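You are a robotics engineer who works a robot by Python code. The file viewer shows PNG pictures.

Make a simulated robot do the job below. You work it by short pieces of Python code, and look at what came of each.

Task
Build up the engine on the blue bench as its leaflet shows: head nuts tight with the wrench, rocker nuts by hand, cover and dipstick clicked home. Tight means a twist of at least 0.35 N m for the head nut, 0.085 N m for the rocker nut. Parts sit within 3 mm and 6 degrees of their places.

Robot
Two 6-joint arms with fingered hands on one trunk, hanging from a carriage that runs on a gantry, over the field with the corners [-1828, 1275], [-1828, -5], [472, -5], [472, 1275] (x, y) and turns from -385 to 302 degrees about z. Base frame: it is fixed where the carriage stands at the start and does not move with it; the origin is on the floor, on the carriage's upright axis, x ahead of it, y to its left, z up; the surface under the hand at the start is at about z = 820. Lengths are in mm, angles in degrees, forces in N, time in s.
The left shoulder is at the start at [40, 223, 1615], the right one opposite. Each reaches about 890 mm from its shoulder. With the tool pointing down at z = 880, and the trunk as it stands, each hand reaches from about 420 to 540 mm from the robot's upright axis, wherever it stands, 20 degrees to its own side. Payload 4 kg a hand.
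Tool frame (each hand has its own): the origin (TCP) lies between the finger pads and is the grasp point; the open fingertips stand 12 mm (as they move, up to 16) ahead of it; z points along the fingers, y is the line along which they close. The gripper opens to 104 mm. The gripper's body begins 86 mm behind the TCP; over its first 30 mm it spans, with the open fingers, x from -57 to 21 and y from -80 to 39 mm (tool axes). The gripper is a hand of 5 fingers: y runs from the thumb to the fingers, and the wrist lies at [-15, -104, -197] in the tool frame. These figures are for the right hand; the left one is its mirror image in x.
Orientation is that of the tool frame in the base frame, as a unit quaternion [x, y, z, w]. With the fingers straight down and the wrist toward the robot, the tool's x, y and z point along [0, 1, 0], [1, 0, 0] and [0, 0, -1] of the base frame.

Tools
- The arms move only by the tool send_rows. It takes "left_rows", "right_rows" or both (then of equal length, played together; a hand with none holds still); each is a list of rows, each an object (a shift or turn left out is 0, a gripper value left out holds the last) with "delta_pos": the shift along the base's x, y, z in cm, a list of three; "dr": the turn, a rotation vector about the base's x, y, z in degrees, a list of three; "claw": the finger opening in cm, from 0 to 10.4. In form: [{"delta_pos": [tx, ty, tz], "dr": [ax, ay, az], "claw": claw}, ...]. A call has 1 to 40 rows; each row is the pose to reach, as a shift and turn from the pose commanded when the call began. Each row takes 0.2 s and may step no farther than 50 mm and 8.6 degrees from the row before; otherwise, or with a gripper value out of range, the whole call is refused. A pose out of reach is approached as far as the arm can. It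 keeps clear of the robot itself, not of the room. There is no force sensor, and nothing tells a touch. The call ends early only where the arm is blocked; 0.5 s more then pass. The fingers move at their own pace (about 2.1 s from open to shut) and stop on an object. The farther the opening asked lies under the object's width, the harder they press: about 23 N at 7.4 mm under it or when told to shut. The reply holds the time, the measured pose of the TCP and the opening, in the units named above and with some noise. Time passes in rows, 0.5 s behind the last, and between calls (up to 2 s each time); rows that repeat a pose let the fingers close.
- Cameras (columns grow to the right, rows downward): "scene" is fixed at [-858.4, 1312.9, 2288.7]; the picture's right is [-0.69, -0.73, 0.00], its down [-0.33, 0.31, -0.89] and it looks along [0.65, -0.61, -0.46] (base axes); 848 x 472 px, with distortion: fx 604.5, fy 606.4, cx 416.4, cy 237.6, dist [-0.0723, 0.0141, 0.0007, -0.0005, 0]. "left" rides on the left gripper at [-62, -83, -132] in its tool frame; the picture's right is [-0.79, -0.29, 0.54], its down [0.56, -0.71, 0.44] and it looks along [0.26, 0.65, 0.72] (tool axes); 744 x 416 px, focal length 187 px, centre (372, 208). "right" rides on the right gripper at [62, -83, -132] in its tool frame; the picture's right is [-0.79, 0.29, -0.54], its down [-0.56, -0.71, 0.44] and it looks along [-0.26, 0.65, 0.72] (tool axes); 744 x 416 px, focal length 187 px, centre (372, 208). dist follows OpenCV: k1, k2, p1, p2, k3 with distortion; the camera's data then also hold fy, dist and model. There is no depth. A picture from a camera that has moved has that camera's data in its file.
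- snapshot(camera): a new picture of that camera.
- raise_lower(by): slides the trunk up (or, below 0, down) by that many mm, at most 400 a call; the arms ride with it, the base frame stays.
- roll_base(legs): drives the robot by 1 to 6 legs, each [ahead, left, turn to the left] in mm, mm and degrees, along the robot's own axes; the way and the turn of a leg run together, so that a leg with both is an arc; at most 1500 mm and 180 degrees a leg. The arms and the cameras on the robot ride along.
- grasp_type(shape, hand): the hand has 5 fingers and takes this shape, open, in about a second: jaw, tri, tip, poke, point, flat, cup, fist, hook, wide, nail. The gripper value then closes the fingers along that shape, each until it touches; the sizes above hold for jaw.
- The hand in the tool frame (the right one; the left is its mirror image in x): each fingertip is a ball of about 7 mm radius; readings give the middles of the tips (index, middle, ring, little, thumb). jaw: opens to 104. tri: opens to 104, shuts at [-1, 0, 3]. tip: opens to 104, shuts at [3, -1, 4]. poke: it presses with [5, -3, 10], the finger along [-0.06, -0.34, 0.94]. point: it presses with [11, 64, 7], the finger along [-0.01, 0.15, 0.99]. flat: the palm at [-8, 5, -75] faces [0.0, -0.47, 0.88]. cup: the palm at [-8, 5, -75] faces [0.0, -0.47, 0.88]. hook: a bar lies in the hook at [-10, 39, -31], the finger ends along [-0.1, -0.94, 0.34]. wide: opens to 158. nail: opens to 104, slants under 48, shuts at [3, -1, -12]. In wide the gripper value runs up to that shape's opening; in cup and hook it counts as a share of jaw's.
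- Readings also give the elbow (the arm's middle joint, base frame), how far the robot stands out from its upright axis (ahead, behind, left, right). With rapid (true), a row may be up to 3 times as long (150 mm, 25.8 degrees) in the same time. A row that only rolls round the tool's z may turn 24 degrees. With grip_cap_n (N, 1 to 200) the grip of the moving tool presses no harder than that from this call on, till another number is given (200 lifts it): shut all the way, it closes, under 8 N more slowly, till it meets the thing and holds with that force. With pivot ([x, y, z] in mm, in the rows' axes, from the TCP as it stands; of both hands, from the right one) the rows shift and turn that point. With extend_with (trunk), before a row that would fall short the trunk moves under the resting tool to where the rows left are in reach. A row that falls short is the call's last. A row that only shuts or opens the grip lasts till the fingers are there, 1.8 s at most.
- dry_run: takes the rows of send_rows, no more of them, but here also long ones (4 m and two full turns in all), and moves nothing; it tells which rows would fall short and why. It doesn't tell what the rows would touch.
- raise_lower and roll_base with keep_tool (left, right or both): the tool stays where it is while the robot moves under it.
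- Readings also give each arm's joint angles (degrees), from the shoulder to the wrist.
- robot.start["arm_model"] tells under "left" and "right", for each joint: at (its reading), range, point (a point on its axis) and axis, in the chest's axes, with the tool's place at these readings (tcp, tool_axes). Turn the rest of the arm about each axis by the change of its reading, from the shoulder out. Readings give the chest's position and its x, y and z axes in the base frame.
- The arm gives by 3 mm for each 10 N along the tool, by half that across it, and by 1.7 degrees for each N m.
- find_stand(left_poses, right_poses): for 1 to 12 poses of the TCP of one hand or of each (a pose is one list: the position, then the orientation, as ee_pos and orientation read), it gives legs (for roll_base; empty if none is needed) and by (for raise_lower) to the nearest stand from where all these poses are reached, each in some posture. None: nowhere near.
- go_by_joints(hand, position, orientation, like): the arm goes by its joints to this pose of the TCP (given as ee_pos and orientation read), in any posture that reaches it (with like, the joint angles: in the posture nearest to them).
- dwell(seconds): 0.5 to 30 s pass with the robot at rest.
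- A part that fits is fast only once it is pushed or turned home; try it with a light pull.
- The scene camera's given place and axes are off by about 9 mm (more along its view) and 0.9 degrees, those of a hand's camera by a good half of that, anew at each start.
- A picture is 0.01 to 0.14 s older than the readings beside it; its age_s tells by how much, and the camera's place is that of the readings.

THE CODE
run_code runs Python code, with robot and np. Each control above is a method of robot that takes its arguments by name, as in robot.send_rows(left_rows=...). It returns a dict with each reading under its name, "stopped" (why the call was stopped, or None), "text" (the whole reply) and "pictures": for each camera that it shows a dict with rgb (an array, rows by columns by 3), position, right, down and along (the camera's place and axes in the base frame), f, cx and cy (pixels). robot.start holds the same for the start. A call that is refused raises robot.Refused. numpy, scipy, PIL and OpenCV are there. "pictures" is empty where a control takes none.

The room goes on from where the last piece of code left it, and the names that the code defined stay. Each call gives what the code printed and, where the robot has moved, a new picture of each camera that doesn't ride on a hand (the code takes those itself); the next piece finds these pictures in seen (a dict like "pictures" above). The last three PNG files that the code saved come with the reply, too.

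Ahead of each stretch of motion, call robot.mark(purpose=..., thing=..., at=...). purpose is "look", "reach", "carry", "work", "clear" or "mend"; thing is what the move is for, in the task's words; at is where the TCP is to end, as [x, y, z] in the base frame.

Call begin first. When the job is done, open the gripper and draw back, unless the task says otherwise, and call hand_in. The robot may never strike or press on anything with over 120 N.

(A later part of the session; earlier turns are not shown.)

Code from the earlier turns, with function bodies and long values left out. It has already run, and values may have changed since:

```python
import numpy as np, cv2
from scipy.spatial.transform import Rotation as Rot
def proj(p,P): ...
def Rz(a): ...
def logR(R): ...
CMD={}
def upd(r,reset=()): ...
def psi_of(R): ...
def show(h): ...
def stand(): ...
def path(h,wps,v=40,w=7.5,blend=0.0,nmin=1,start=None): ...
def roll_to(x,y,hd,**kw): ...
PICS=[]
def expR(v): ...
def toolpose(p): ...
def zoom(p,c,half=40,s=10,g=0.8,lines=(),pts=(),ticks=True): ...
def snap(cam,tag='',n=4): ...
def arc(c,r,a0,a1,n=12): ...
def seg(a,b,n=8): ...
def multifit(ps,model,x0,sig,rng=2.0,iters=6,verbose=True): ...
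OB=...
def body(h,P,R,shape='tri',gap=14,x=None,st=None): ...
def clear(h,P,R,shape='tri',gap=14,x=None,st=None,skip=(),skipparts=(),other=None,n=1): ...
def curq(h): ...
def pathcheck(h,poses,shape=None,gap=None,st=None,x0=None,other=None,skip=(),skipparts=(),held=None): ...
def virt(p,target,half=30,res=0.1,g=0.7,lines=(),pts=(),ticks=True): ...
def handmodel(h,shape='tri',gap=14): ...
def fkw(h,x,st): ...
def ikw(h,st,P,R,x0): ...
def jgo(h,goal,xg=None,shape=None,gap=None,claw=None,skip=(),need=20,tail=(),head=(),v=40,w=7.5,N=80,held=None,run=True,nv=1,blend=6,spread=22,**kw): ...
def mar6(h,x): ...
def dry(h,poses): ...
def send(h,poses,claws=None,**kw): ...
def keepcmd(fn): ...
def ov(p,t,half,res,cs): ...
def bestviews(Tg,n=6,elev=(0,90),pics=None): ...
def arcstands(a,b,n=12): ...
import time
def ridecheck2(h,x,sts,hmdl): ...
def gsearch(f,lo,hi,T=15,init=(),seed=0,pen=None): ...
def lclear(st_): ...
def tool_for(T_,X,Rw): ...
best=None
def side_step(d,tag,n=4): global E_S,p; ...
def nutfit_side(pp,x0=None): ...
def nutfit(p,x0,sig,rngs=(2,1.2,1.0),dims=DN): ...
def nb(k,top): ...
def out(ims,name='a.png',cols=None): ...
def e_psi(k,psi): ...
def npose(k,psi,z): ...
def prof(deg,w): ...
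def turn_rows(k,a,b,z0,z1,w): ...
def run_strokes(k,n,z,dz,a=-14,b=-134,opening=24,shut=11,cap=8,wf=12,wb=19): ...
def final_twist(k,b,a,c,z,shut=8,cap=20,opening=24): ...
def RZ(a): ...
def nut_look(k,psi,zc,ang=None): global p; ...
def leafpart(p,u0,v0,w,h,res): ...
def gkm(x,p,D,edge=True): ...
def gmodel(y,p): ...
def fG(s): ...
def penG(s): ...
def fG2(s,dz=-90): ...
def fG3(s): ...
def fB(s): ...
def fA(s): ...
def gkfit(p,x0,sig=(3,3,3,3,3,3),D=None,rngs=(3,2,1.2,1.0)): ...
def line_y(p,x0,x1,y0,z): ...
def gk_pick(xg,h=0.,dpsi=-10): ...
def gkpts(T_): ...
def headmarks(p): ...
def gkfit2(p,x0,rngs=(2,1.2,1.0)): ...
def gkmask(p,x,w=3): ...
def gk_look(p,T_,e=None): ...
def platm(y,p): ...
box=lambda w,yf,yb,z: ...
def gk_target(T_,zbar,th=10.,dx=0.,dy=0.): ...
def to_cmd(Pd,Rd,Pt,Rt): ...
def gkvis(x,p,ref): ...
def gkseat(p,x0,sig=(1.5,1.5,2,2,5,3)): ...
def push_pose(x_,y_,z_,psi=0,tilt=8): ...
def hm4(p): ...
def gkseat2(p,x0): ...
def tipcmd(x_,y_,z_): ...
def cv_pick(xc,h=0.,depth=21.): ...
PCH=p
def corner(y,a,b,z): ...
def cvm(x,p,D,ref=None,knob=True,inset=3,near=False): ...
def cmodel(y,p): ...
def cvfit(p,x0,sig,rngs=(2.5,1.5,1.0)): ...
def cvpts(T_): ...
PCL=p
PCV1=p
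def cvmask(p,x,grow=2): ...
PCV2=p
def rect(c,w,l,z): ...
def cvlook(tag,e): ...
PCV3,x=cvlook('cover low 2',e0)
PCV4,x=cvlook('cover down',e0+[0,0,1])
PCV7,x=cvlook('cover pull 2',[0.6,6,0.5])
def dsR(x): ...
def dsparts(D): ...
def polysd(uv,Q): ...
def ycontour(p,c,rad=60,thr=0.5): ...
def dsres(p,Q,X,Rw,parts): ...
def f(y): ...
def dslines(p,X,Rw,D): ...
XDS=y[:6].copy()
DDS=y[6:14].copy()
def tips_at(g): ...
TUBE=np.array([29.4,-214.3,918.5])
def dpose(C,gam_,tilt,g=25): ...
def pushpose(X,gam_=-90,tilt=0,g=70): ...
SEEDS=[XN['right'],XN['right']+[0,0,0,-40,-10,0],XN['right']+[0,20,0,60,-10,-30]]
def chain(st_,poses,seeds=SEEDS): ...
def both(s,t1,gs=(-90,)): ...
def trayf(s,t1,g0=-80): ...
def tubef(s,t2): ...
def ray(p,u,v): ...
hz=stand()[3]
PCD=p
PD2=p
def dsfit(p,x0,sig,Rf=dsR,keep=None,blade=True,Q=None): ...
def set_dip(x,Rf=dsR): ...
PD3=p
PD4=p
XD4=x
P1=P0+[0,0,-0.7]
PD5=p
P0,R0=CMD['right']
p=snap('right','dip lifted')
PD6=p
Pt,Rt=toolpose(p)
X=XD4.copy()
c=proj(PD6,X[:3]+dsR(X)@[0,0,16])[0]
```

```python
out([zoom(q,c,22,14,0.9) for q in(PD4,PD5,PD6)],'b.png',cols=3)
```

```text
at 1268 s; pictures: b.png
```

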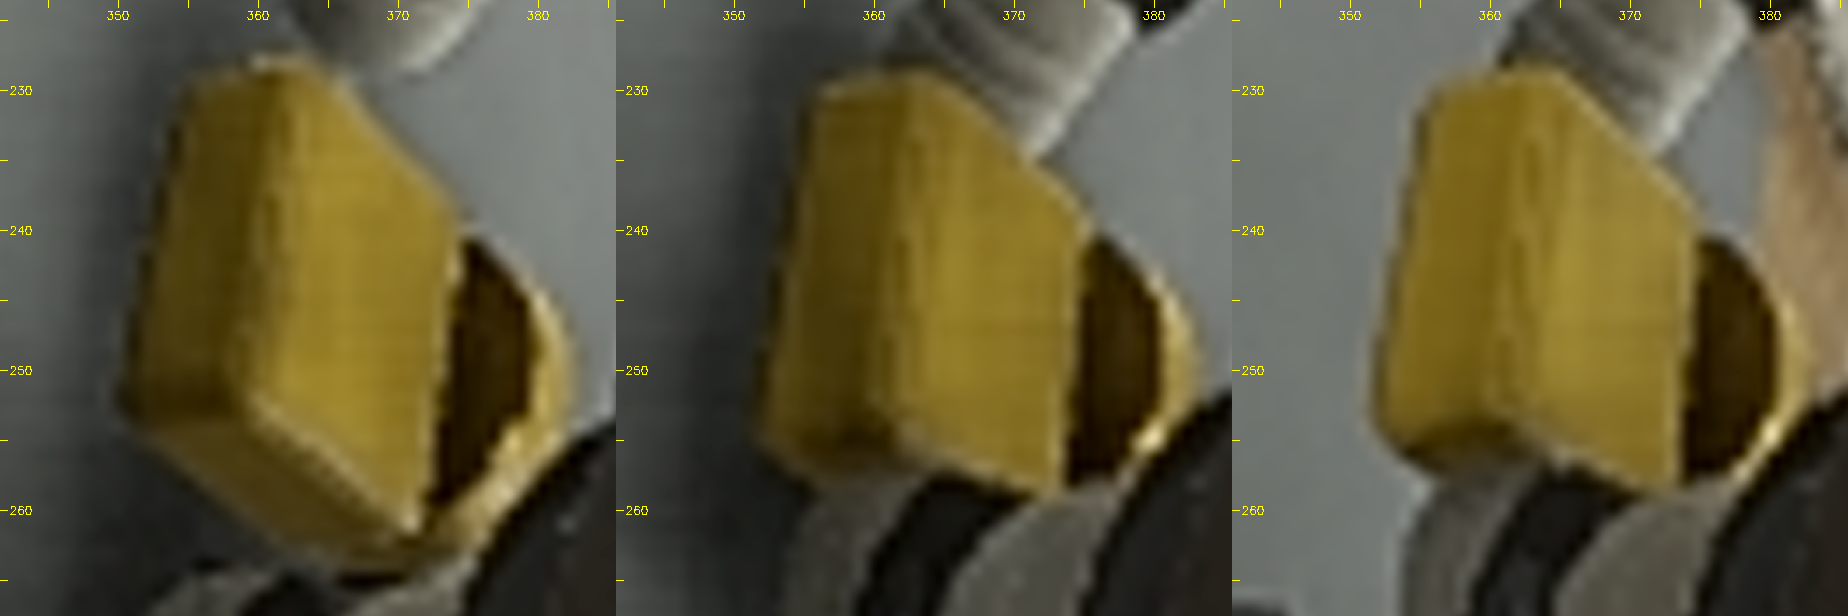

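```python
def dsedges(X,Rw,p,D,ref,blade=True,sel=None):
    """edge curves; which edges are seen is taken from the pose ref=(X0,R0)"""
    rp,Lp,rc,tc,W,Tq,Lq,rr,rb,Lb,zj,ri=D;c=(p['position']-ref[0])@ref[1];cs={};zt=tc+Lq
    def sil(c2,a2,r):  # tangent points of a round edge with centre a2 seen from c2 (2d)
        d=c2-a2;L=np.linalg.norm(d);d=d/L;n=np.array([-d[1],d[0]]);return [a2+r*(d*r/L+s*n*np.sqrt(1-(r/L)**2)) for s in(1,-1)]
    def outer(c2,hw,hh,c0):  # the two silhouette points of a rounded rectangle
        P=[q for a in(1,-1) for b in(1,-1) for q in sil(c2,c0+np.array([a*(hw-rr),b*(hh-rr)]),rr)];d=c0-c2;an=[np.arctan2(d[0]*(q-c2)[1]-d[1]*(q-c2)[0],d@(q-c2)) for q in P]
        return P[int(np.argmax(an))],P[int(np.argmin(an))]
    for k,q in enumerate(outer(c[:2],W/2,Tq/2,np.zeros(2))): cs['side%d'%k]=seg((q[0],q[1],tc+5),(q[0],q[1],zt-3),12)
    q=max(outer(c[1:],Tq/2,Lq/2,np.array([0,tc+Lq/2])),key=lambda q:q[1]);cs['end']=seg((-W/2+3,q[0],q[1]),(W/2-3,q[0],q[1]),16)
    if c[2]>zt+15:
        s=np.sign(c[0]);q=max(outer(c[[0,2]],W/2,Lq/2,np.array([0,tc+Lq/2])),key=lambda q:-s*q[0]);cs['endside']=seg((q[0],-Tq/2+3,q[1]),(q[0],Tq/2-3,q[1]),6)
        sy=np.sign(c[1]);cs['junc']=seg((-8,sy*Tq/2,tc+zj),(8,sy*Tq/2,tc+zj),14);cs['rim']=arc((0,0,tc),rc-ri,90*sy-42,90*sy+42,14)
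        a=np.degrees(np.arctan2(c[1],c[0]));cs['collar']=arc((0,0,0.5),rc,90*sy-15,90*sy+15,7)
    else:
        for k,q in enumerate(sil(c[:2],np.zeros(2),rc)): cs['col%d'%k]=seg((q[0],q[1],1.5),(q[0],q[1],tc-1.5),4)
        for k,q in enumerate(sil(c[:2],np.zeros(2),rp)): cs['plug%d'%k]=seg((q[0],q[1],-Lp+1.5),(q[0],q[1],-3),5)
        if abs(c[1])>20:
            a=np.degrees(np.arctan2(c[1],c[0]))+(180 if c[2]>-Lp else 0)*0;cs['plugend']=arc((0,0,-Lp+0.3),rp-0.3,a+(25 if c[2]>-Lp else 205),a+(60 if c[2]>-Lp else 240),4)
    if blade:
        for k,q in enumerate(sil(c[:2],np.zeros(2),rb)): cs['blade%d'%k]=seg((q[0],q[1],-Lb+4),(q[0],q[1],-Lp-(22 if c[2]>zt+15 else 6)),16)
    return [(X+v@Rw.T,0) for k,v in cs.items() if sel is None or k in sel]
DE=np.array([6.7,9.2,12,6.2,25.5,13,22,2.5,2.2,60,0.5,0.5])
use={PD3['id']:(1,['side0','side1','end','endside','junc','rim','collar']),PD4['id']:(1,['side0','side1','end','endside','junc','rim','collar']),PD2['id']:(1,['side0','side1','end','endside','junc']),
     337:(0,None),336:(0,None),8:(0,None),326:(0,None),363:(0,None)}
byid={p.get('id'):p for p in PICS};idl=list(use)
def dsm(y,p,rf):
    j=idl.index(p['id']);k,sel=use[p['id']]
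    def pose(y): 
        x=np.r_[y[4*k:4*k+3]+y[21+3*j:24+3*j],y[4*k+3],y[8],0];return x[:3],dsR(x)
    return dsedges(*pose(y),p,y[9:21],pose(rf),sel=sel)
y0=np.r_[XDS[:4],414.5,-200.6,838,5.6,-12.8,DE,np.zeros(3*len(idl))];sg=np.r_[[2,2,1,2]*2,1.5,[0.7]*7,0.7,0.3,0.01,1,0.5,[1.2]*(3*len(idl))]
y=y0.copy()
for r_ in(2.0,1.3):
    rf=y.copy();y=multifit([byid[i] for i in idl],lambda z,p:dsm(z,p,rf),y,sg,rng=r_,iters=3,verbose=r_<1.5)
out([ov(byid[i],y[4*use[i][0]:4*use[i][0]+3],40,0.17,dsm(y,byid[i],y)) for i in idl],'c.png',cols=4)
```

```text
fit [ 376.47 -200.86  838.94   -3.59  413.63 -200.2   838.57    3.38  -15.71    6.79    9.43   12.      5.28   26.18   11.79   23.26    2.91    1.7    60.
    2.16    0.45   -2.22    0.36    0.77    0.74   -0.02    0.55    1.17   -0.2    -0.51    0.55    0.37    0.28   -0.2    -0.45   -0.47   -0.05    0.41
    1.56   -0.08    0.11    0.36   -0.31   -0.25   -0.62] sd [0.57 0.52 0.73 0.04 0.88 0.81 0.66 0.52 0.16 0.05 0.2  0.07 0.13 0.16 0.24 0.18 0.28 0.03 0.01 0.15 0.15 0.79 0.72 0.63 0.8  0.72 0.61 0.76 0.78 0.86 0.6
 0.53 0.63 0.6  0.52 0.7  0.53 0.53 0.66 0.56 0.56 0.66 0.59 0.64 0.76] med [0.18 0.16 0.11 0.15 0.14 0.13 0.13 0.22]
at 1268 s; pictures: c.png
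```

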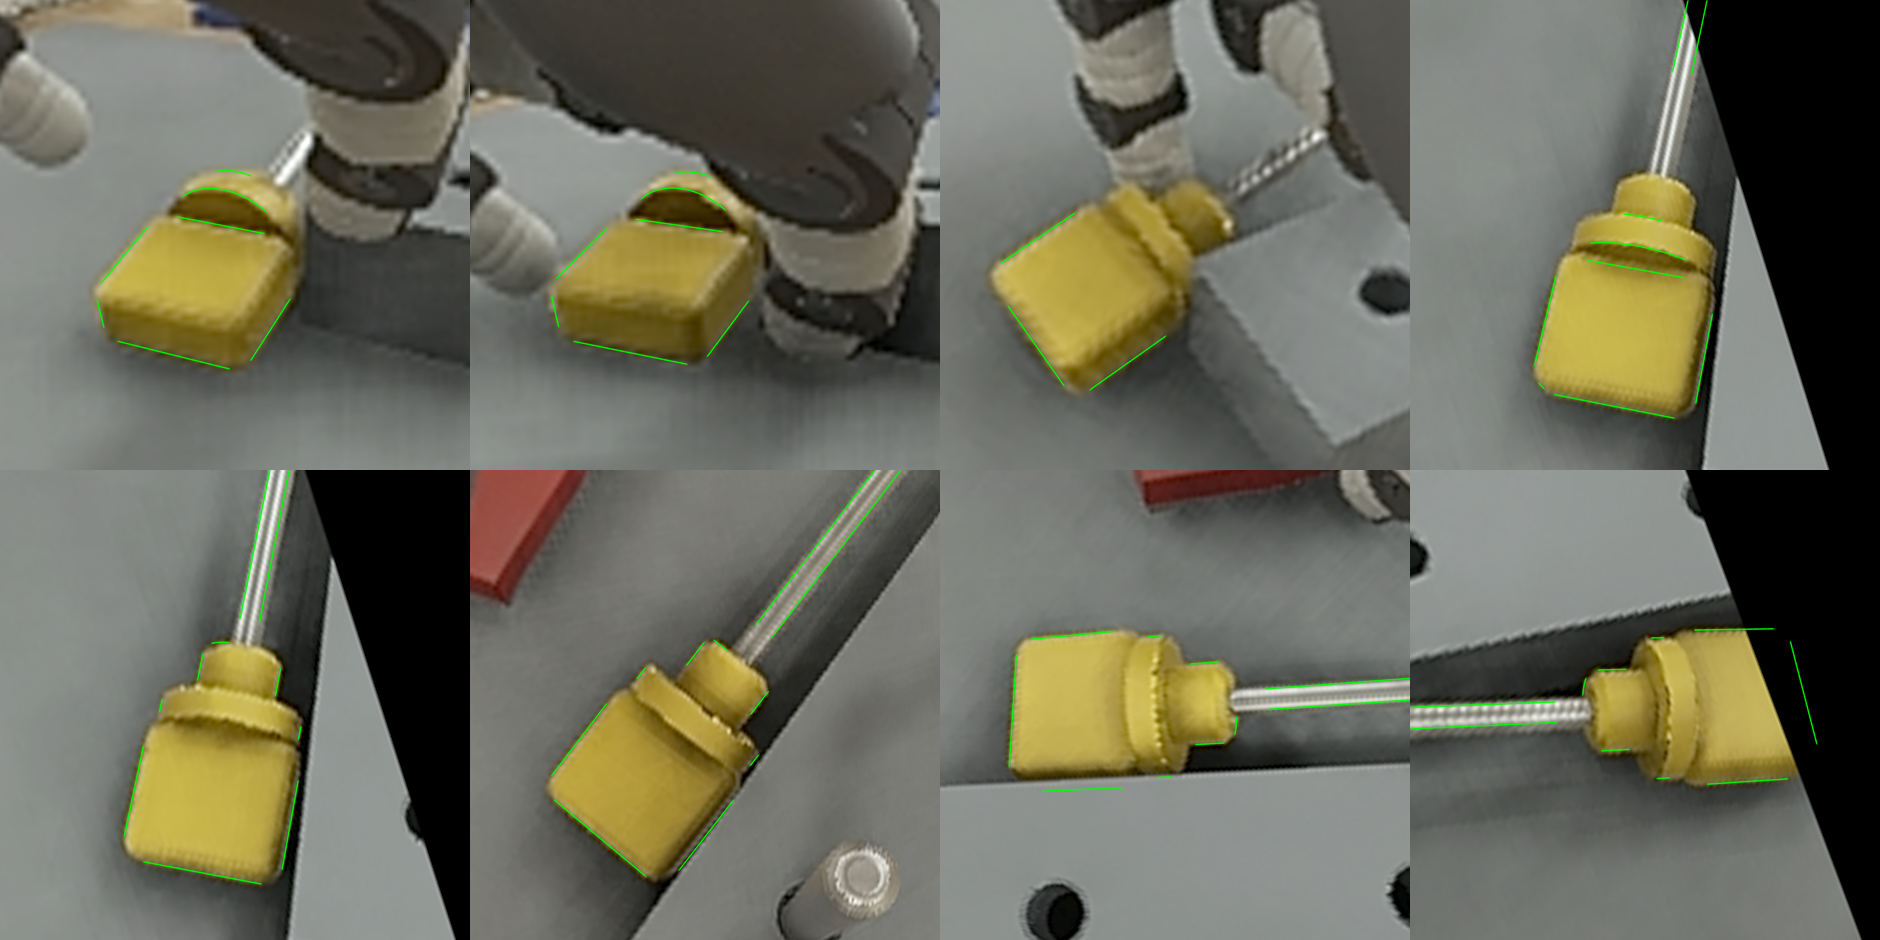

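```python
DE=y[9:21].copy();YD=y.copy()
def posed(y,p):
    j=idl.index(p['id']);return np.r_[y[4:7]+y[21+3*j:24+3*j],y[7],y[8],0]
def dsef(p,X0,R0,sig,sel,rngs=(2.0,1.3,1.0),verbose=True):
    """returns X,Rw; params: shift (world), turn (local, about the paddle's middle)"""
    M=np.array([0,0,17.])
    def pose(z): Rw=R0@expR(z[3:]);return X0+R0@M+z[:3]-Rw@M,Rw
    z=np.zeros(6)
    for r_ in rngs:
        rf=pose(z);z=multifit([p],lambda v,p:dsedges(*pose(v+0),p,DE,rf,sel=sel),z if r_!=rngs[0] else np.zeros(6),list(sig),rng=r_,verbose=verbose and r_==rngs[-1])
    return pose(z)
x4=posed(YD,PD4);print(x4)
for k in('side0','side1'): print(k,proj(PD4,dsedges(x4[:3],dsR(x4),PD4,DE,(x4[:3],dsR(x4)),sel=[k])[0][0]).mean(0))
def inhand(p,X_,Rw): Pt,Rt=toolpose(p);return (X_-Pt)@Rt,Rt.T@Rw
def rep(T_,tp=None):
    print(' mid',T_[0]+T_[1]@[0,0,17],'tip',T_[0]+T_[1]@[0,0,-61],'w',T_[1][:,0].round(3), '' if tp is None else ('tips local',(np.array(tp)[[0,4]]-T_[0])@T_[1]))
T4=inhand(PD4,x4[:3],dsR(x4));rep(T4,PD4['tips'])
for SEL in(['side0','end','endside','junc','rim','collar'],['side1','end','endside','junc','rim','collar']):
  print(SEL)
  for q in(PD4,PD5,PD6):
    Pt,Rt=toolpose(q);X_,Rw=dsef(q,Pt+Rt@T4[0],Rt@T4[1],[1,1,1,4,4,3],SEL);rep(inhand(q,X_,Rw),q['tips'])
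```

```text
[ 414.4 -200.2  839.1    3.4  -15.7    0. ]
side0 [355.7 258. ]
side1 [368.9 232.9]
 mid [ 2.9 -1.2  6.2] tip [-67.    7.6  39.7] w [-0.1 -1.  -0.1] ('tips local', array([[-26.5,   2.4,  19.9],
       [ 26.5,   1.6,  18.2]]))
['side0', 'end', 'endside', 'junc', 'rim', 'collar']
fit [ 0.65  0.34  0.17 -0.39  0.17  0.42] sd [0.64 0.39 0.27 0.9  1.17 1.13] med [0.12]
 mid [ 3.2 -1.5  5.6] tip [-66.4   7.4  39.6] w [-0.2 -1.  -0.1] ('tips local', array([[-26.8,   2.2,  19.2],
       [ 26.2,   1.1,  17.7]]))
fit [ 1.25  1.3   2.   -7.96  9.39 -3.11] sd [0.64 0.41 0.26 0.69 0.96 0.9 ] med [0.11]
 mid [ 2.4 -2.2  3.8] tip [-59.6  18.   46.5] w [-0.3 -1.   0.1] ('tips local', array([[-18.8,  -0.7,  16.5],
       [ 16.7,   1.3,  18.6]]))
fit [-0.25  0.23  0.83 -2.01  3.67  0.64] sd [0.62 0.42 0.26 0.84 1.08 0.97] med [0.14]
 mid [ 2.1 -1.3  5.7] tip [-65.7  12.1  41.9] w [-0.2 -1.  -0. ] ('tips local', array([[-17.9,   2.1,  19.7],
       [ 17.8,   1.9,  20.1]]))
['side1', 'end', 'endside', 'junc', 'rim', 'collar']
fit [ 0.45  0.02  0.12 -0.55 -0.26  0.87] sd [0.65 0.51 0.26 0.81 1.48 1.21] med [0.12]
 mid [ 3.1 -1.2  5.8] tip [-66.5   7.1  40. ] w [-0.2 -1.  -0.1] ('tips local', array([[-26.5,   2.6,  19.6],
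       [ 26.6,   1. ,  17.7]]))
fit [-0.96 -0.31  1.11 -6.07  5.79 -0.52] sd [0.7  0.52 0.28 0.74 1.36 1.02] med [0.15]
 mid [ 1.5 -0.7  6. ] tip [-63.1  14.8  47. ] w [-0.2 -1.   0. ] ('tips local', array([[-17.6,   1.4,  20. ],
       [ 18.1,   1.9,  19.8]]))
fit [ 0.3   0.51  1.07 -2.84  4.83 -0.11] sd [0.65 0.51 0.26 0.78 1.26 1.01] med [0.11]
 mid [ 2.4 -1.5  5.1] tip [-64.6  13.2  42.3] w [-0.2 -1.  -0. ] ('tips local', array([[-18.1,   1.5,  18.9],
       [ 17.5,   1.7,  19.9]]))
at 1268 s; pictures: none, as the robot has not moved
```

```python
SEL=['side1','end','endside','junc','rim','collar']
Pt,Rt=toolpose(PD6);X_,Rw=dsef(PD6,Pt+Rt@T4[0],Rt@T4[1],[1,1,1,4,4,2],SEL);TDS=inhand(PD6,X_,Rw);rep(TDS)
ps_=snap('scene','dip scene',n=8)
ln=np.array([X_+Rw@[0,0,28],X_+Rw@[0,0,-61]]);c=proj(ps_,ln).mean(0);c2=proj(ps_,TUBE[None])[0]
out([zoom(ps_,c,24,16,0.8),zoom(ps_,c,24,16,0.8,lines=[ln]),zoom(ps_,c2,24,16,0.8,lines=[arc(TUBE,11,0,360,30)])],'d.png',cols=3)
```

```text
fit [ 0.36  0.61  1.09 -3.08  5.22 -0.62] sd [0.65 0.51 0.27 0.77 1.22 0.94] med [0.12]
 mid [ 2.4 -1.6  5.1] tip [-64.3  13.6  42.5] w [-0.2 -1.  -0. ]
at 1268 s; pictures: none, as the robot has not moved
```

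```python
import os;print(os.getcwd(),[ (f,os.path.getsize(f)) for f in os.listdir('.') if f.endswith('.png')][:10])
out([zoom(ps_,c,22,14,0.8),zoom(ps_,c,22,14,0.8,lines=[ln]),zoom(ps_,c2,22,14,0.8,lines=[arc(TUBE,11,0,360,30)])],'e.png',cols=3)
```

```text
/workdir/runs/start0 [('leaf.png', 861932), ('a.png', 808209), ('c.png', 1279441), ('s.png', 663639), ('d.png', 690328), ('left.png', 1414419), ('o.png', 826402), ('b.png', 609945), ('right.png', 1375174)]
at 1268 s; pictures: e.png
```

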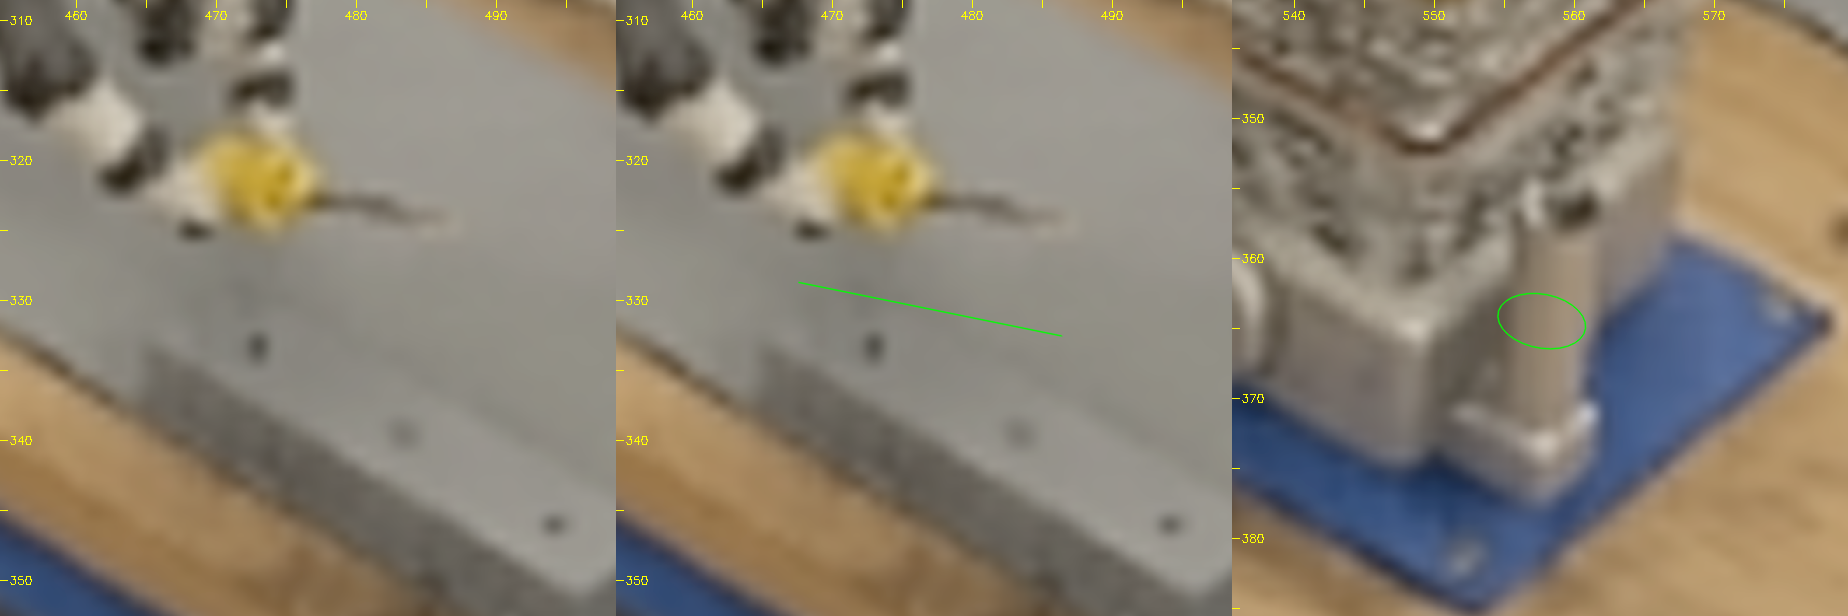

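```python
SC=np.array(ps_['position'])
def dsheld(T_): 
    q=np.vstack([np.c_[seg((0,0,-61),(0,0,-10),9),np.full(9,2.3)],[[0,0,-5,7],[0,0,3,12],[0,0,17,13]]]);return np.c_[T_[0]+q[:,:3]@T_[1].T,q[:,3]]
def ins(z,gam_,T_=None): return tool_for(T_ or TDS,TUBE+[0,0,z],Rz(gam_+180))
def sight(st_,x_,P,R,tg):
    W,_=body('right',P,R,'tip',24,x_,st_);d=SC-tg;d/=np.linalg.norm(d);v=W[:,:3]-tg;t=np.maximum(v@d,0);return (np.linalg.norm(v-t[:,None]*d,axis=1)-W[:,3]).min()
def tubeg(s,g1,g2):
    Bp=[ins(73,g1),ins(3,g1),dpose(TUBE+[0,0,17],g2,55,28),dpose(TUBE+[0,0,17],-90+(g1+90)*0.7,55,12)]
    m,x_=chain(s,Bp,[np.array([0,30,90,75,-50,10.])]+SEEDS)
    if min(m)>5: m=m+[lclear(s)[0]/2,sight(s,x_[0],*Bp[0],TUBE+[0,0,10])]
    else: m=m+[0,0]
    return m,x_
print(ins(73,-90),np.degrees(np.arccos(-ins(73,-90)[1][2,2])))
for g1,g2 in((-115,-65),(-65,-115)):
    r=gsearch(lambda s:tubeg(s,g1,g2),(150,150,-110,hz),(465,450,-55,hz+0.01),T=15)
    for s in[(385,270,-93),(395,230,-85),(420,250,-90),(450,260,-95)]:
        m,xs=tubeg(s+(hz,),g1,g2);print(s,np.round(m),np.round(xs[0]))
```

```text
(array([  23.6, -215.3, 1008.6]), array([[ 0.5, -0.1,  0.9],
       [-0.2, -1. , -0. ],
       [ 0.9, -0.2, -0.5]])) 61.33456103797236
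505 0 [ 159.  187.  -73. 1466.] [12.  3. 35. 10.  0.  0.] [[-39, 4, 123, 10, -24, 74], [-35, 4, 110, 17, -15, 66], [-20, 31, 102, 84, -47, 1], [-34, 5, 111, 16, -22, 61]]
505 0 [ 176.  400.  -67. 1466.] [14.  5. 18. 11.  0.  0.] [[-14, 24, 100, 13, -26, 93], [-10, 19, 86, 20, -17, 81], [15, 33, 56, 93, -60, -14], [-9, 21, 88, 24, -23, 72]]
(385, 270, -93) [ 23.  21.  -5. -40.   0.   0.] [ -8.  33.  99.  64. -35.  44.]
(395, 230, -85) [-2.  5. 16.  9.  0.  0.] [-32.  50. 106.  65. -10.  59.]
(420, 250, -90) [ 12.  16.  -3. -40.   0.   0.] [-17.  45.  99.  78. -24.  41.]
(450, 260, -95) [ 24.  26. -12.  28.   0.   0.] [ -5.  39.  91.  81. -36.  31.]
414 10.7 [ 435.  152.  -95. 1466.] [ 24.  11.  11.  23. 112.  11.] [[12, 41, 67, 100, -89, -15], [23, 33, 41, 90, -92, -31], [-22, 40, 96, 86, -23, 17], [6, 38, 66, 97, -74, -20]]
414 10.5 [ 435.  150.  -95. 1466.] [ 24.  11.  11.  23. 112.  11.] [[11, 41, 68, 100, -89, -15], [22, 34, 42, 90, -92, -31], [-23, 40, 96, 86, -23, 17], [5, 38, 66, 97, -74, -20]]
(385, 270, -93) [13. -8. 20. 14.  0.  0.] [ 33.  29.  46.  84. -91. -17.]
(395, 230, -85) [23. 10.  3. 23.  0.  0.] [  8.  45.  66. 106. -81. -13.]
(420, 250, -90) [ 13. -10.  14.  14.   0.   0.] [ 28.  37.  47.  91. -91. -20.]
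(450, 260, -95) [ -6. -15. -40. -40.   0.   0.] [ 58.  29.   2.  70. -95. -42.]
at 1268 s; pictures: none, as the robot has not moved
```

```python
def tubeg(s,g1,g2,t3=30,sw=1):
    g3=-90+(g1+90)*0.6
    Bp=[ins(73,g1),ins(3,g1),dpose(TUBE+[0,0,17],(g1+g2)/2,(61+t3)/2,28),dpose(TUBE+[0,0,17],g2,t3,28),dpose(TUBE+[0,0,17],-90,t3,12),dpose(TUBE+[0,0,17],g3,t3,12)]
    m,x_=chain(s,Bp,[np.array([0,30,90,75,-50,10.])]+SEEDS)
    if min(m)>0: m=m+[lclear(s)[0]/2,20+(sight(s,x_[0],*Bp[0],TUBE+[0,0,10])-8)*sw]
    return m,x_
for g1,g2 in((-112,-64),(-68,-116)):
  for sw in(1,0):
    print(g1,g2,sw);r=gsearch(lambda s:tubeg(s,g1,g2,30,sw),(200,100,-120,1400),(465,420,-60,1467),T=14,init=[(385,270,-93,1466),(435,152,-95,1466),(350,200,-95,1420),(300,200,-85,1466)])
    print(sight(tuple(r[0][1]),np.array(r[0][3][0],float),*ins(73,g1),TUBE+[0,0,10]))
```

```text
-112 -64 1
367 -0.1 [ 360.  390.  -65. 1455.] [-0.  1. 20. 24. 14. 16.] [[-33, 55, 86, 20, 6, 115], [-21, 55, 74, 143, -13, -8], [-12, 55, 71, 113, -32, -6], [-3, 53, 68, 97, -49, -20], [-20, 51, 87, 52, -26, 47], [-22, 46, 89, 25, -28, 77]]
367 -0.1 [ 360.  420.  -64. 1458.] [-0.  4. 21. 19. 15. 16.] [[-32, 62, 89, 79, 2, 65], [-16, 54, 68, 140, -16, -6], [-6, 53, 62, 114, -36, -9], [4, 52, 58, 96, -52, -25], [-16, 51, 82, 58, -27, 41], [-18, 47, 85, 30, -28, 73]]
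-35.69233754568149
-112 -64 0
613 20.0 [ 350.  200.  -95. 1420.] [ 22.  22.  41.  39.  33.  28. 101.  20.] [[-21, 37, 117, 57, -34, 55], [-17, 30, 105, 66, -34, 37], [-8, 32, 101, 69, -54, 13], [1, 28, 99, 63, -73, -9], [-10, 23, 111, 38, -60, 25], [-13, 17, 113, 23, -58, 38]]
613 20.0 [ 385.  270.  -93. 1466.] [ 25.  24.  28.  26.  34.  30. 132.  20.] [[-7, 34, 97, 70, -37, 38], [-2, 29, 83, 79, -36, 20], [8, 29, 76, 74, -56, -2], [16, 25, 72, 64, -71, -23], [2, 23, 89, 44, -54, 15], [-1, 19, 93, 29, -50, 33]]
-18.500053165807717
-68 -116 1
452 19.9 [ 435.  104.  -95. 1467.] [29. 20. 26. 20. 23. 31. 97. 22.] [[-2, 49, 78, 111, -79, -14], [6, 39, 60, 101, -85, -25], [-23, 48, 95, 99, -38, -7], [-32, 33, 109, 21, -32, 57], [-28, 43, 107, 58, -35, 20], [-22, 46, 102, 74, -43, -1]]
452 19.7 [ 427.  100.  -95. 1467.] [30. 22. 24. 20. 23. 30. 95. 20.] [[-5, 50, 81, 112, -77, -14], [3, 40, 63, 103, -83, -24], [-25, 48, 96, 98, -36, -6], [-33, 32, 110, 19, -32, 58], [-29, 43, 108, 55, -35, 22], [-24, 46, 104, 73, -42, 0]]
11.95464285926846
-68 -116 0
503 20.0 [ 300.  200.  -85. 1466.] [ 36.  29.  24.  22.  34.  36. 127.  20.] [[-7, 44, 93, 102, -63, 1], [-1, 35, 77, 98, -68, -10], [-22, 32, 104, 62, -36, 22], [-24, 11, 111, 1, -44, 59], [-21, 23, 110, 30, -46, 34], [-18, 28, 108, 46, -50, 17]]
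503 20.0 [ 350.  200.  -95. 1420.] [ 34.  27.  39.  23.  33.  37. 101.  20.] [[9, 36, 88, 94, -81, 4], [12, 30, 73, 89, -82, -7], [-10, 31, 103, 65, -51, 18], [-14, 12, 114, 12, -56, 46], [-10, 23, 111, 38, -60, 25], [-5, 26, 107, 51, -64, 10]]
-53.3124435828173
at 1268 s; pictures: none, as the robot has not moved
```

```python
print(bestviews(TUBE,14))
ims=[]
for q in(PCV1,PCV2,PCV4,PCD,PCL,PCH):
    ims.append(virt(q,TUBE-[0,0,3],24,0.08,lines=[arc(TUBE,11,0,360,40),arc(TUBE,7,0,360,40)]))
out(ims,'f.png',cols=3)
```

```text
[(78, 111, 48, 86), (109, 221, 26, 111), (111, 113, 43, 70), (114, 220, 30, 111), (117, 117, 73, 81), (124, 228, 25, 105), (131, 224, 20, 109), (132, 223, 21, 109), (133, 230, 27, 107), (133, 231, 27, 107), (135, 229, 28, 107), (135, 232, 28, 107), (137, 119, 75, 81), (143, 225, 25, 111)]
at 1268 s; pictures: f.png
```

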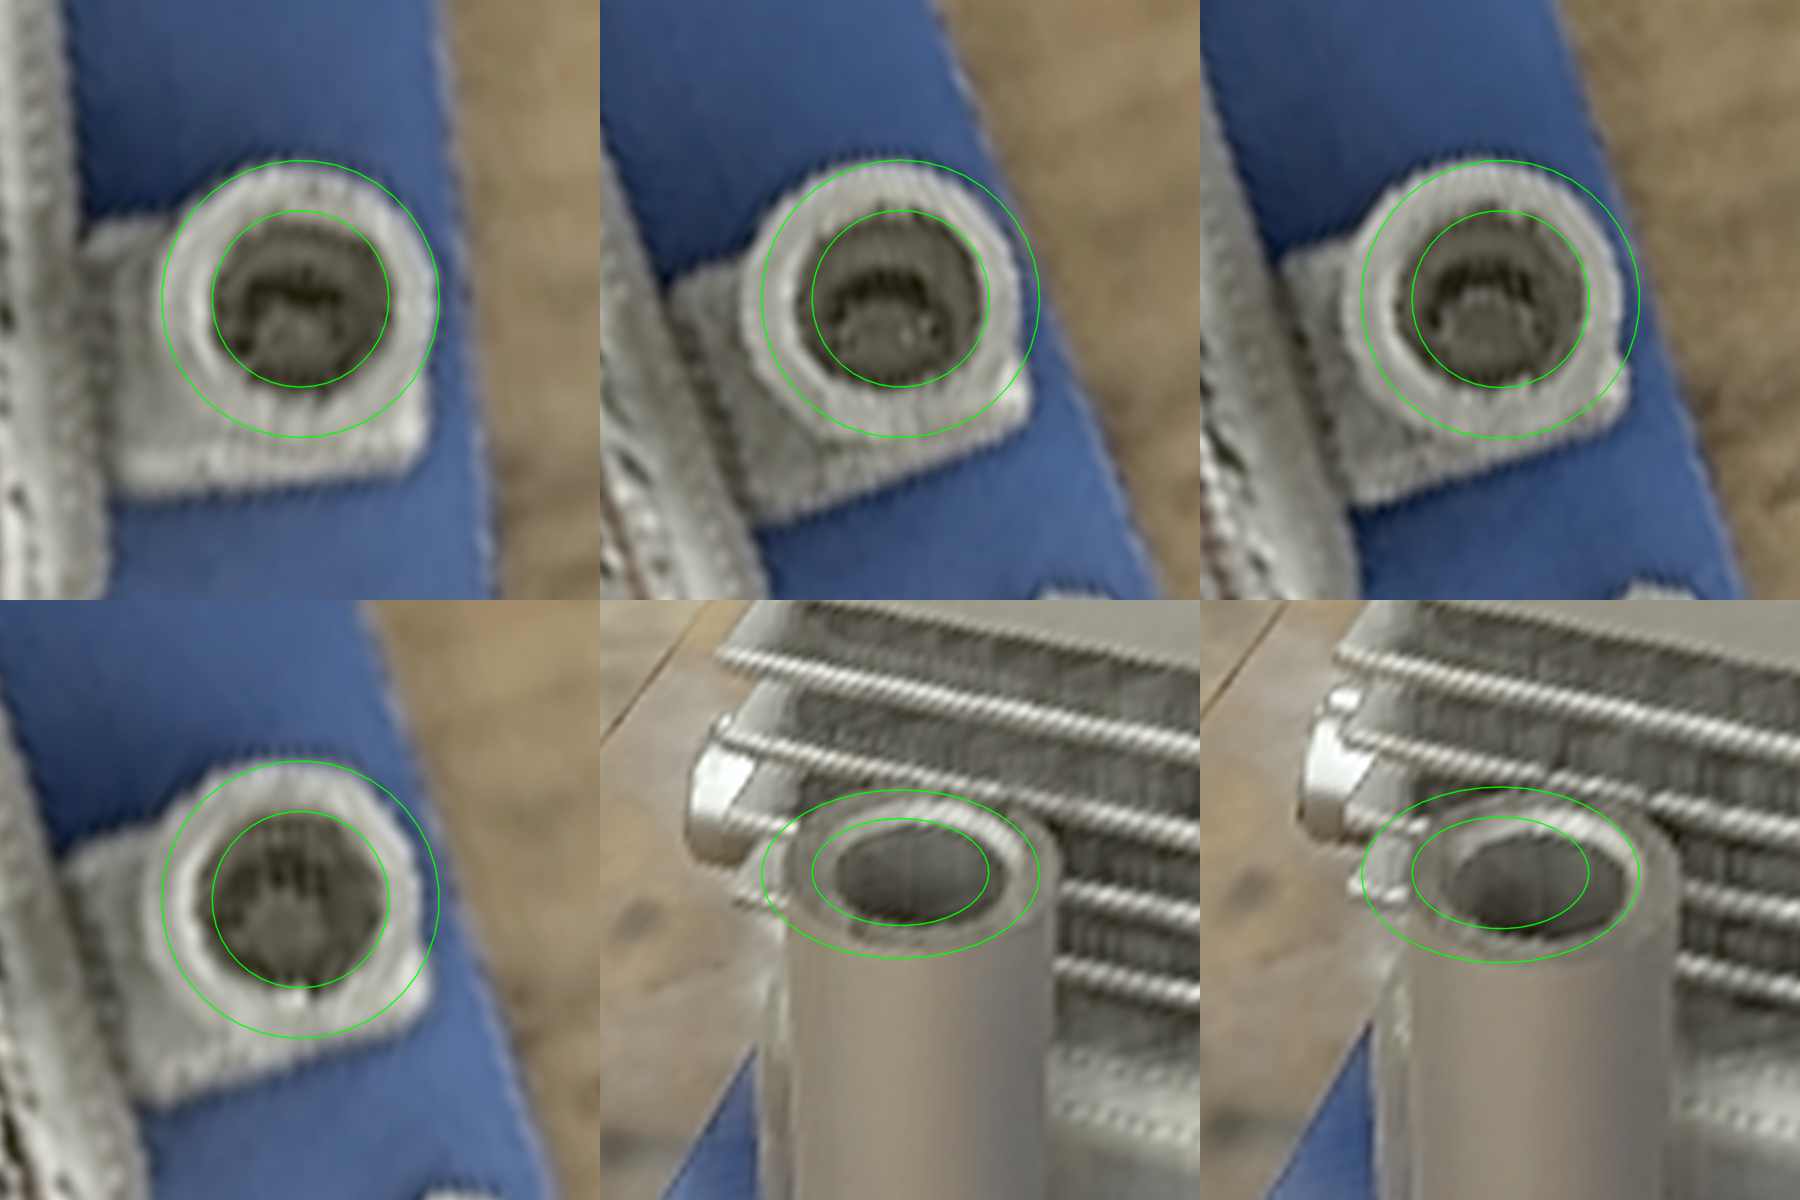

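```python
for q in(PCV1,PCV2,PCV3,PCV4,PCV7,PCD):
    m_=q.pop('mask',None);x=multifit([q],lambda y,p:[(arc((y[0],y[1],917.2),y[2],0,350,36),0)],[30.2,-214.3,7.3],[2,2,0.5],rng=1.5);q['mask']=m_
TUBE=np.array([30.3,-214.3,918.5]);OB['tube']=('c',np.array([30.3,-214.3,869.5]),np.array([11.2,49.]),None)
S2=(385,270,-93);st=stand();s2=S2+(st[3],);held=dsheld(TDS);hm_=handmodel('right','tip',24);HD=(np.vstack([hm_[0],held]),np.r_[hm_[1],['held']*len(held)])
G1=-112;Ph,Rh=ins(73,G1);xh=ikw('right',s2,Ph,Rh,np.array([-7,34,97,70,-37,38.]));print(xh)
sts=arcstands(st,s2,16)
for C,g_ in(((0,-70,1020),-112),((10,-110,1020),-105),((-20,-60,1000),-105),((-30,-40,990),-105)):
    P,R=tool_for(TDS,np.array(C,float)-[0,0,17],Rz(g_+180));xr=ikw('right',s2,P,R,xh);P1,R1=fkw('right',xr,st)
    print(C,xr,P1,psi_of(R1),mar6('right',xr),ridecheck2('right',xr,sts,HD))
print(min(lclear(s)[0] for s in sts))
```

```text
fit [  29.3  -213.75    7.42] sd [0.1  0.12 0.07] med [0.15]
fit [  30.29 -214.57    7.54] sd [0.08 0.11 0.06] med [0.18]
fit [  29.89 -214.26    7.6 ] sd [0.08 0.11 0.06] med [0.17]
fit [  30.07 -214.46    7.62] sd [0.08 0.11 0.07] med [0.25]
fit [  29.82 -214.32    7.6 ] sd [0.08 0.11 0.06] med [0.16]
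fit [  30.34 -214.35    7.53] sd [0.1  0.12 0.07] med [0.15]
[ -7.   33.6  97.   69.7 -37.   38. ]
Traceback (most recent call last):
  File "code745", line 8, in <module>
    P,R=tool_for(TDS,np.array(C,float)-[0,0,17],Rz(g_+180));xr=ikw('right',s2,P,R,xh);P1,R1=fkw('right',xr,st)
                                                               ~~~^^^^^^^^^^^^^^^^^^^
  File "code59", line 36, in ikw
    p,r=tochest(st,P,R);x,e=ik6(h,p,r,x0,60);assert e<0.5,('ik',e);return x
                                                    ^^^^^
AssertionError: ('ik', np.float64(6.51480147447271))
at 1268 s; pictures: none, as the robot has not moved
```

```python
TUBE=np.array([30.0,-214.3,918.5]);Ph,Rh=ins(76,G1);xh=ikw('right',s2,Ph,Rh,xh)
x0=curq('right');rng=np.random.default_rng(1)
def plen(a,b,st_):
    Ps=[fkw('right',a+(b-a)*s,st_) for s in np.linspace(0,1,6)]
    return sum(np.linalg.norm(q[0]-p_[0])+2*np.degrees(np.linalg.norm(logR(q[1]@p_[1].T))) for p_,q in zip(Ps[:-1],Ps[1:]))
def cost(xr):
    if mar6('right',xr)<15 or xr[4]>-25: return 1e9,None
    c=plen(x0,xr,st)+plen(xr,xh,s2)
    if c>best[0]: return 1e9,None
    w=ridecheck2('right',xr,sts,HD);w2=min(clear('right',*fkw('right',xr+(xh-xr)*s,s2),HD,skip=('tube',))[0] for s in(0.2,0.4,0.6,0.8))
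    return c+20*max(0,32-w[0])+20*max(0,15-w2),(w,w2)
best=(1e8,xh,None);t0=time.time()
while time.time()-t0<25:
    xr=(x0+(xh-x0)*rng.uniform(0.3,1)+rng.normal(size=6)*12+[0,0,15,0,0,0]) if time.time()-t0<8 else best[1]+rng.normal(size=6)*rng.uniform(1,7)
    c,w=cost(xr)
    if c<best[0]: best=(c,xr,w)
print(best);xr=best[1]
for s_ in(st,s2):
    P,R=fkw('right',xr,s_);print(P,psi_of(R),'blade dir',-R@TDS[1][:,2])
```

```text
(np.float64(620.2699903433876), array([-31.3,  11.8, 111.2, -25.4, -65.2,  58.8]), ((33.7, 'holder', 'held'), 15.7))
[ 454.1 -112.3  914.8] -79.15193587711848 blade dir [-0.9 -0.4 -0.3]
[-37.6  34.2 914.8] -139.1626554694394 blade dir [-0.7  0.6 -0.3]
at 1268 s; pictures: none, as the robot has not moved
```

```python
Pr,Rr=fkw('right',xr,st);Pr=Pr+[0,0,15]
ps=path('right',[(Pr,Rr)],30,7);print(pathcheck('right',ps,'tip',24,held=held))
send('right',ps);show('right')
print(ridecheck2('right',curq('right'),sts,HD))
keepcmd(lambda:roll_to(*S2));upd(robot.dwell(seconds=0.5));show('right')
p=snap('right','dip ride');PD7=p
Pt,Rt=toolpose(p);X_,Rw=dsef(p,Pt+Rt@TDS[0],Rt@TDS[1],[1,1,1,4,4,2],SEL);rep(inhand(p,X_,Rw),p['tips'])
c=proj(p,(X_+Rw@[0,0,17])[None])[0]
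out([zoom(p,c,22,14,0.9,lines=[a for a,_ in dsedges(X_,Rw,p,DE,(X_,Rw),sel=SEL)]),p['rgb']],'g.png')
```

```text
{'margin': 20.3, 'clear': (18.1, 'holder', 'held', 0), 'jump': 10, 'n': 7, 'x': array([-31.8,  12.6, 114.3, -24.4, -67.7,  58. ])}
right t 1270.1 P [ 453.7 -110.1  930.2] err [-0.4  2.2  0.4] rerr [0.1 0.4 0.3] psi -78.8 tilt 9.2 gap 23.8 q [-31.9  11.9 114.8 -24.8 -68.1  57. ]
(37.5, 'head', 'index')
stand [ 384.7  270.   -93.  1467. ]
right t 1273.8 P [-35.4  36.8 931.1] err [2.5 2.7 1.7] rerr [0.5 0.2 0.3] psi -138.8 tilt 9.3 gap 23.8 q [-31.9  11.9 114.8 -24.9 -68.1  57. ]
fit [-0.41  0.13  0.06 -3.55  1.41  0.14] sd [0.61 0.12 0.66 0.7  1.26 0.91] med [0.16]
 mid [ 2.  -1.4  5.1] tip [-61.9  15.2  46.7] w [-0.2 -1.   0. ] ('tips local', array([[-18.2,   1. ,  18.6],
       [ 16.9,   1.7,  21.2]]))
at 1274 s; pictures: scene, g.png
```

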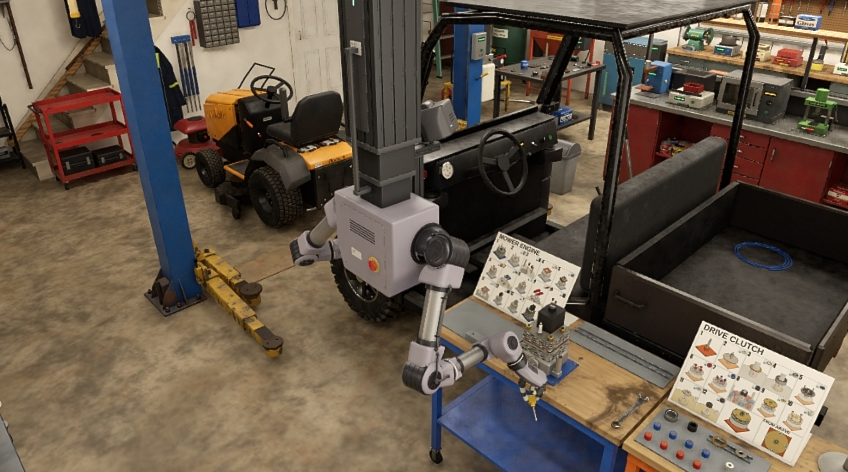

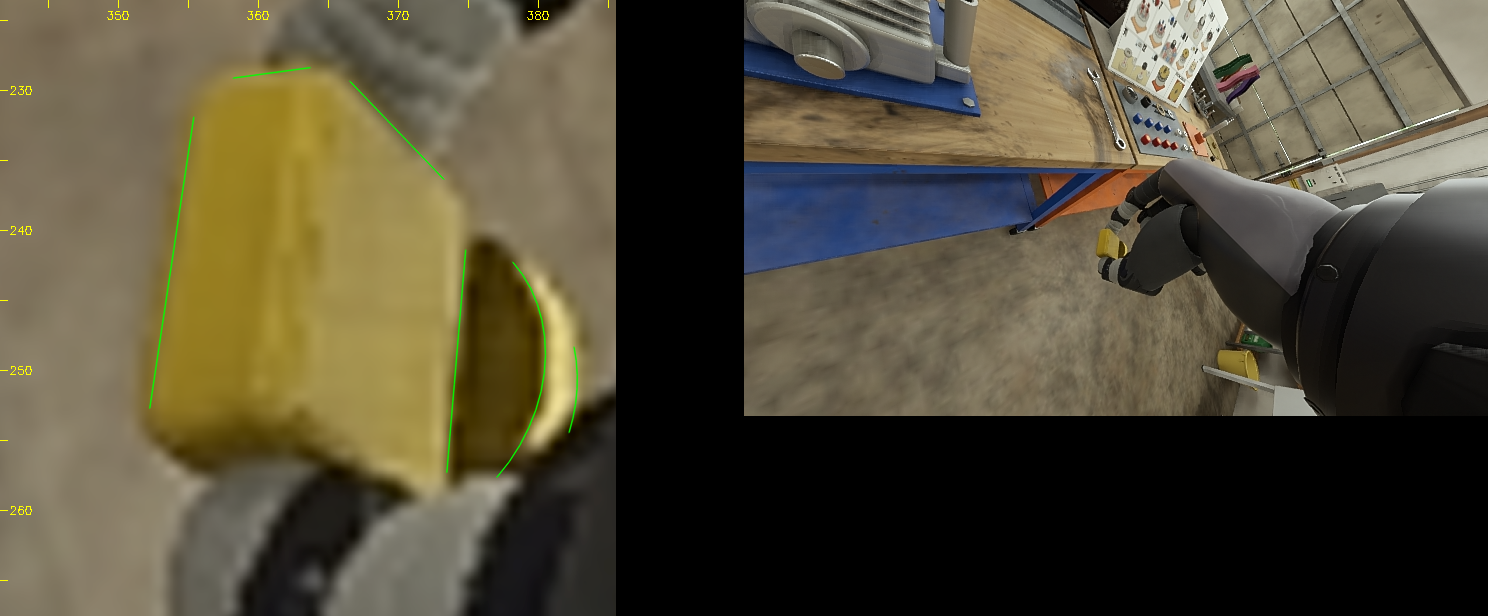

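```python
T7=inhand(PD7,X_,Rw)
def avgT(Ts):
    R=Rot.from_matrix([t[1] for t in Ts]).mean().as_matrix();m=np.mean([t[0]+t[1]@[0,0,17] for t in Ts],0);return m-R@[0,0,17],R
TDS=avgT([TDS,T7]);rep(TDS)
ps7=snap('scene','dip scene 2',n=8);Pt,Rt=toolpose(PD7);X_=Pt+Rt@TDS[0];Rw=Rt@TDS[1]
def scov(q,X_,Rw,off,half=20,s=16):
    c=proj(q,(X_+Rw@[0,0,-15])[None])[0]+off;im=zoom(q,c,half,s,0.8);im2=im.copy();u0=int(round(c[0]))-half;v0=int(round(c[1]))-half
    for L in dslines(q,X_,Rw,[6.8,9.4,12,5.3,26,12,23,3])[:3]+[np.array([X_+Rw@[0,0,-9],X_+Rw@[0,0,-61]])]:
        uv=(proj(q,L)+off-[u0-0.5,v0-0.5])*s-0.5;cv2.polylines(im2,[np.round(uv*16).astype(np.int32)],False,(0,255,0),1,cv2.LINE_AA,4)
    return [im,im2]
def ycent(q,X_,Rw):
    c=proj(q,(X_+Rw@[0,0,10])[None])[0]+[1,-8];u0,v0=np.round(c).astype(int)-10;a=q['rgb'][v0:v0+21,u0:u0+21].astype(float);w=np.clip((a[...,0]+a[...,1])/2-a[...,2]-45,0,None)
    vv,uu=np.mgrid[:21,:21];return np.array([(uu*w).sum()/w.sum()+u0,(vv*w).sum()/w.sum()+v0])-(c-[1,-8])
off=ycent(ps7,X_,Rw);print(off)
out(scov(ps7,X_,Rw,off),'h.png')
```

```text
mid [ 2.2 -1.5  5.1] tip [-63.1  14.4  44.6] w [-0.2 -1.   0. ] 
[ 2.5 -8.5]
at 1274 s; pictures: h.png
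```

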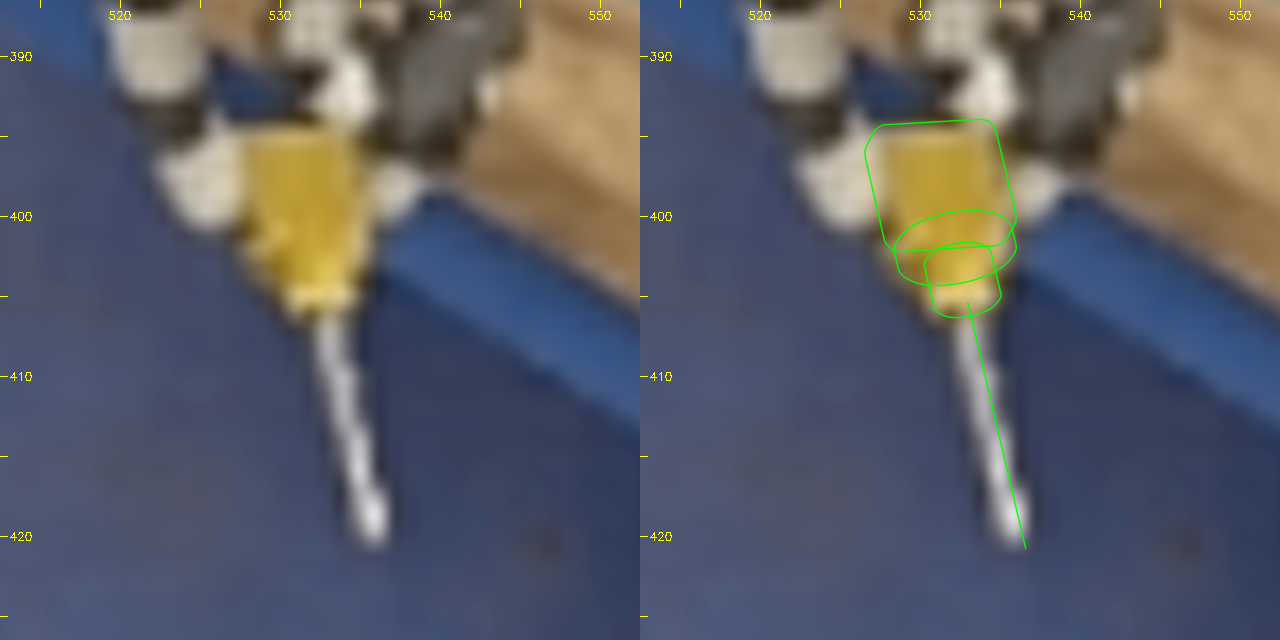

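```python
held=dsheld(TDS);Ph,Rh=ins(76,G1);ee=np.array([1.0,1.0,1.0])
ps=jgo('right',(Ph-ee+[-8,22,4],Rh),xh,'tip',24,tail=[(Ph-ee,Rh)],held=held,run=False,need=20,v=34,w=7)
print(np.round([np.r_[P,P+R@(TDS[0]+TDS[1]@[0,0,-61])] for P,R in ps]),dry('right',ps))
```

```text
plan (2.0, (19.2, 'tube', 'held'), 23) {'margin': 26.0, 'clear': (11.7, 'tube', 'held', 12), 'jump': 9, 'n': 13, 'x': array([ -6.7,  33.4,  98.1,  65.5, -38.8,  41.3])}
[[ -39.   22.  927.  -94.   62.  889.]
 [ -39.   -3.  925.  -94.   32.  881.]
 [ -37.  -27.  926.  -90.    3.  875.]
 [ -34.  -50.  929.  -83.  -25.  872.]
 [ -29.  -72.  934.  -73.  -52.  872.]
 [ -24.  -93.  942.  -61.  -77.  875.]
 [ -18. -113.  953.  -48. -101.  881.]
 [ -11. -132.  965.  -34. -123.  890.]
 [  -4. -151.  978.  -19. -145.  901.]
 [   4. -168.  993.   -3. -165.  914.]
 [  12. -185. 1008.   14. -185.  930.]
 [  20. -204. 1013.   25. -205.  934.]
 [  23. -214. 1011.   29. -215.  932.]] (True, 'every row is in reach')
at 1274 s; pictures: scene
```

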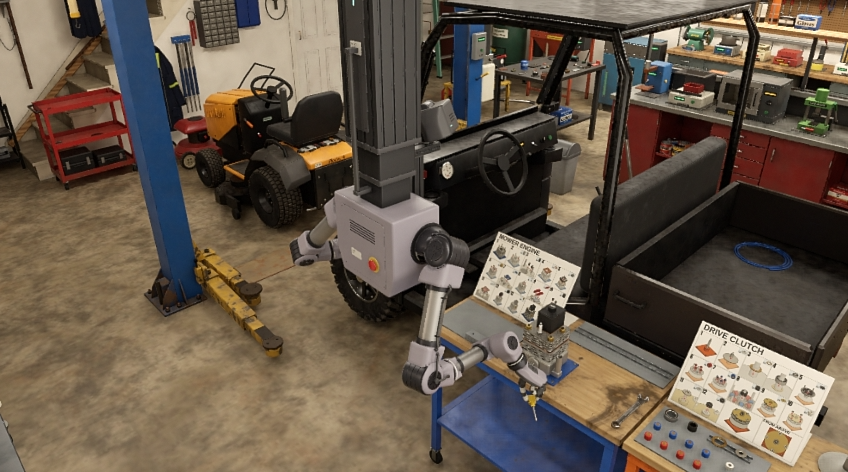

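```python
send('right',ps);upd(robot.dwell(seconds=0.6));show('right')
p=snap('right','dip over tube');PD8=p;ps8=snap('scene','dip scene 3',n=8)
Pt,Rt=toolpose(p);print(Pt-CMD['right'][0]);X_,Rw=dsef(p,Pt+Rt@TDS[0],Rt@TDS[1],[1,1,1,4,4,2],SEL);rep(inhand(p,X_,Rw),p['tips'])
out([virt(p,(60,-220,985),90,0.22,lines=[a for a,_ in hm4(p)]+[arc(TUBE,11,0,360,30),np.array([X_,X_+Rw@[0,0,-61]])]),p['rgb']]+scov(ps8,X_,Rw,np.array([1.3,-8.4]),22,12),'i.png',cols=2)
```

```text
right t 1277.7 P [  25.5 -212.9 1012.6] err [2.1 1.2 1.7] rerr [-0.2  0.6  0.4] psi -124.9 tilt 59.1 gap 23.9 q [ -7.   33.3  99.   64.6 -39.1  41.7]
[2.4 1.  0.8]
fit [-0.16  0.23  0.61  0.33 -2.26  0.78] sd [0.22 0.53 0.68 0.75 1.42 0.97] med [0.19]
 mid [ 2.6 -1.8  4.6] tip [-63.7  11.2  43.7] w [-0.2 -1.  -0. ] ('tips local', array([[-17.7,   0.6,  18. ],
       [ 16.8,   2. ,  18.2]]))
at 1278 s; pictures: scene, i.png
```

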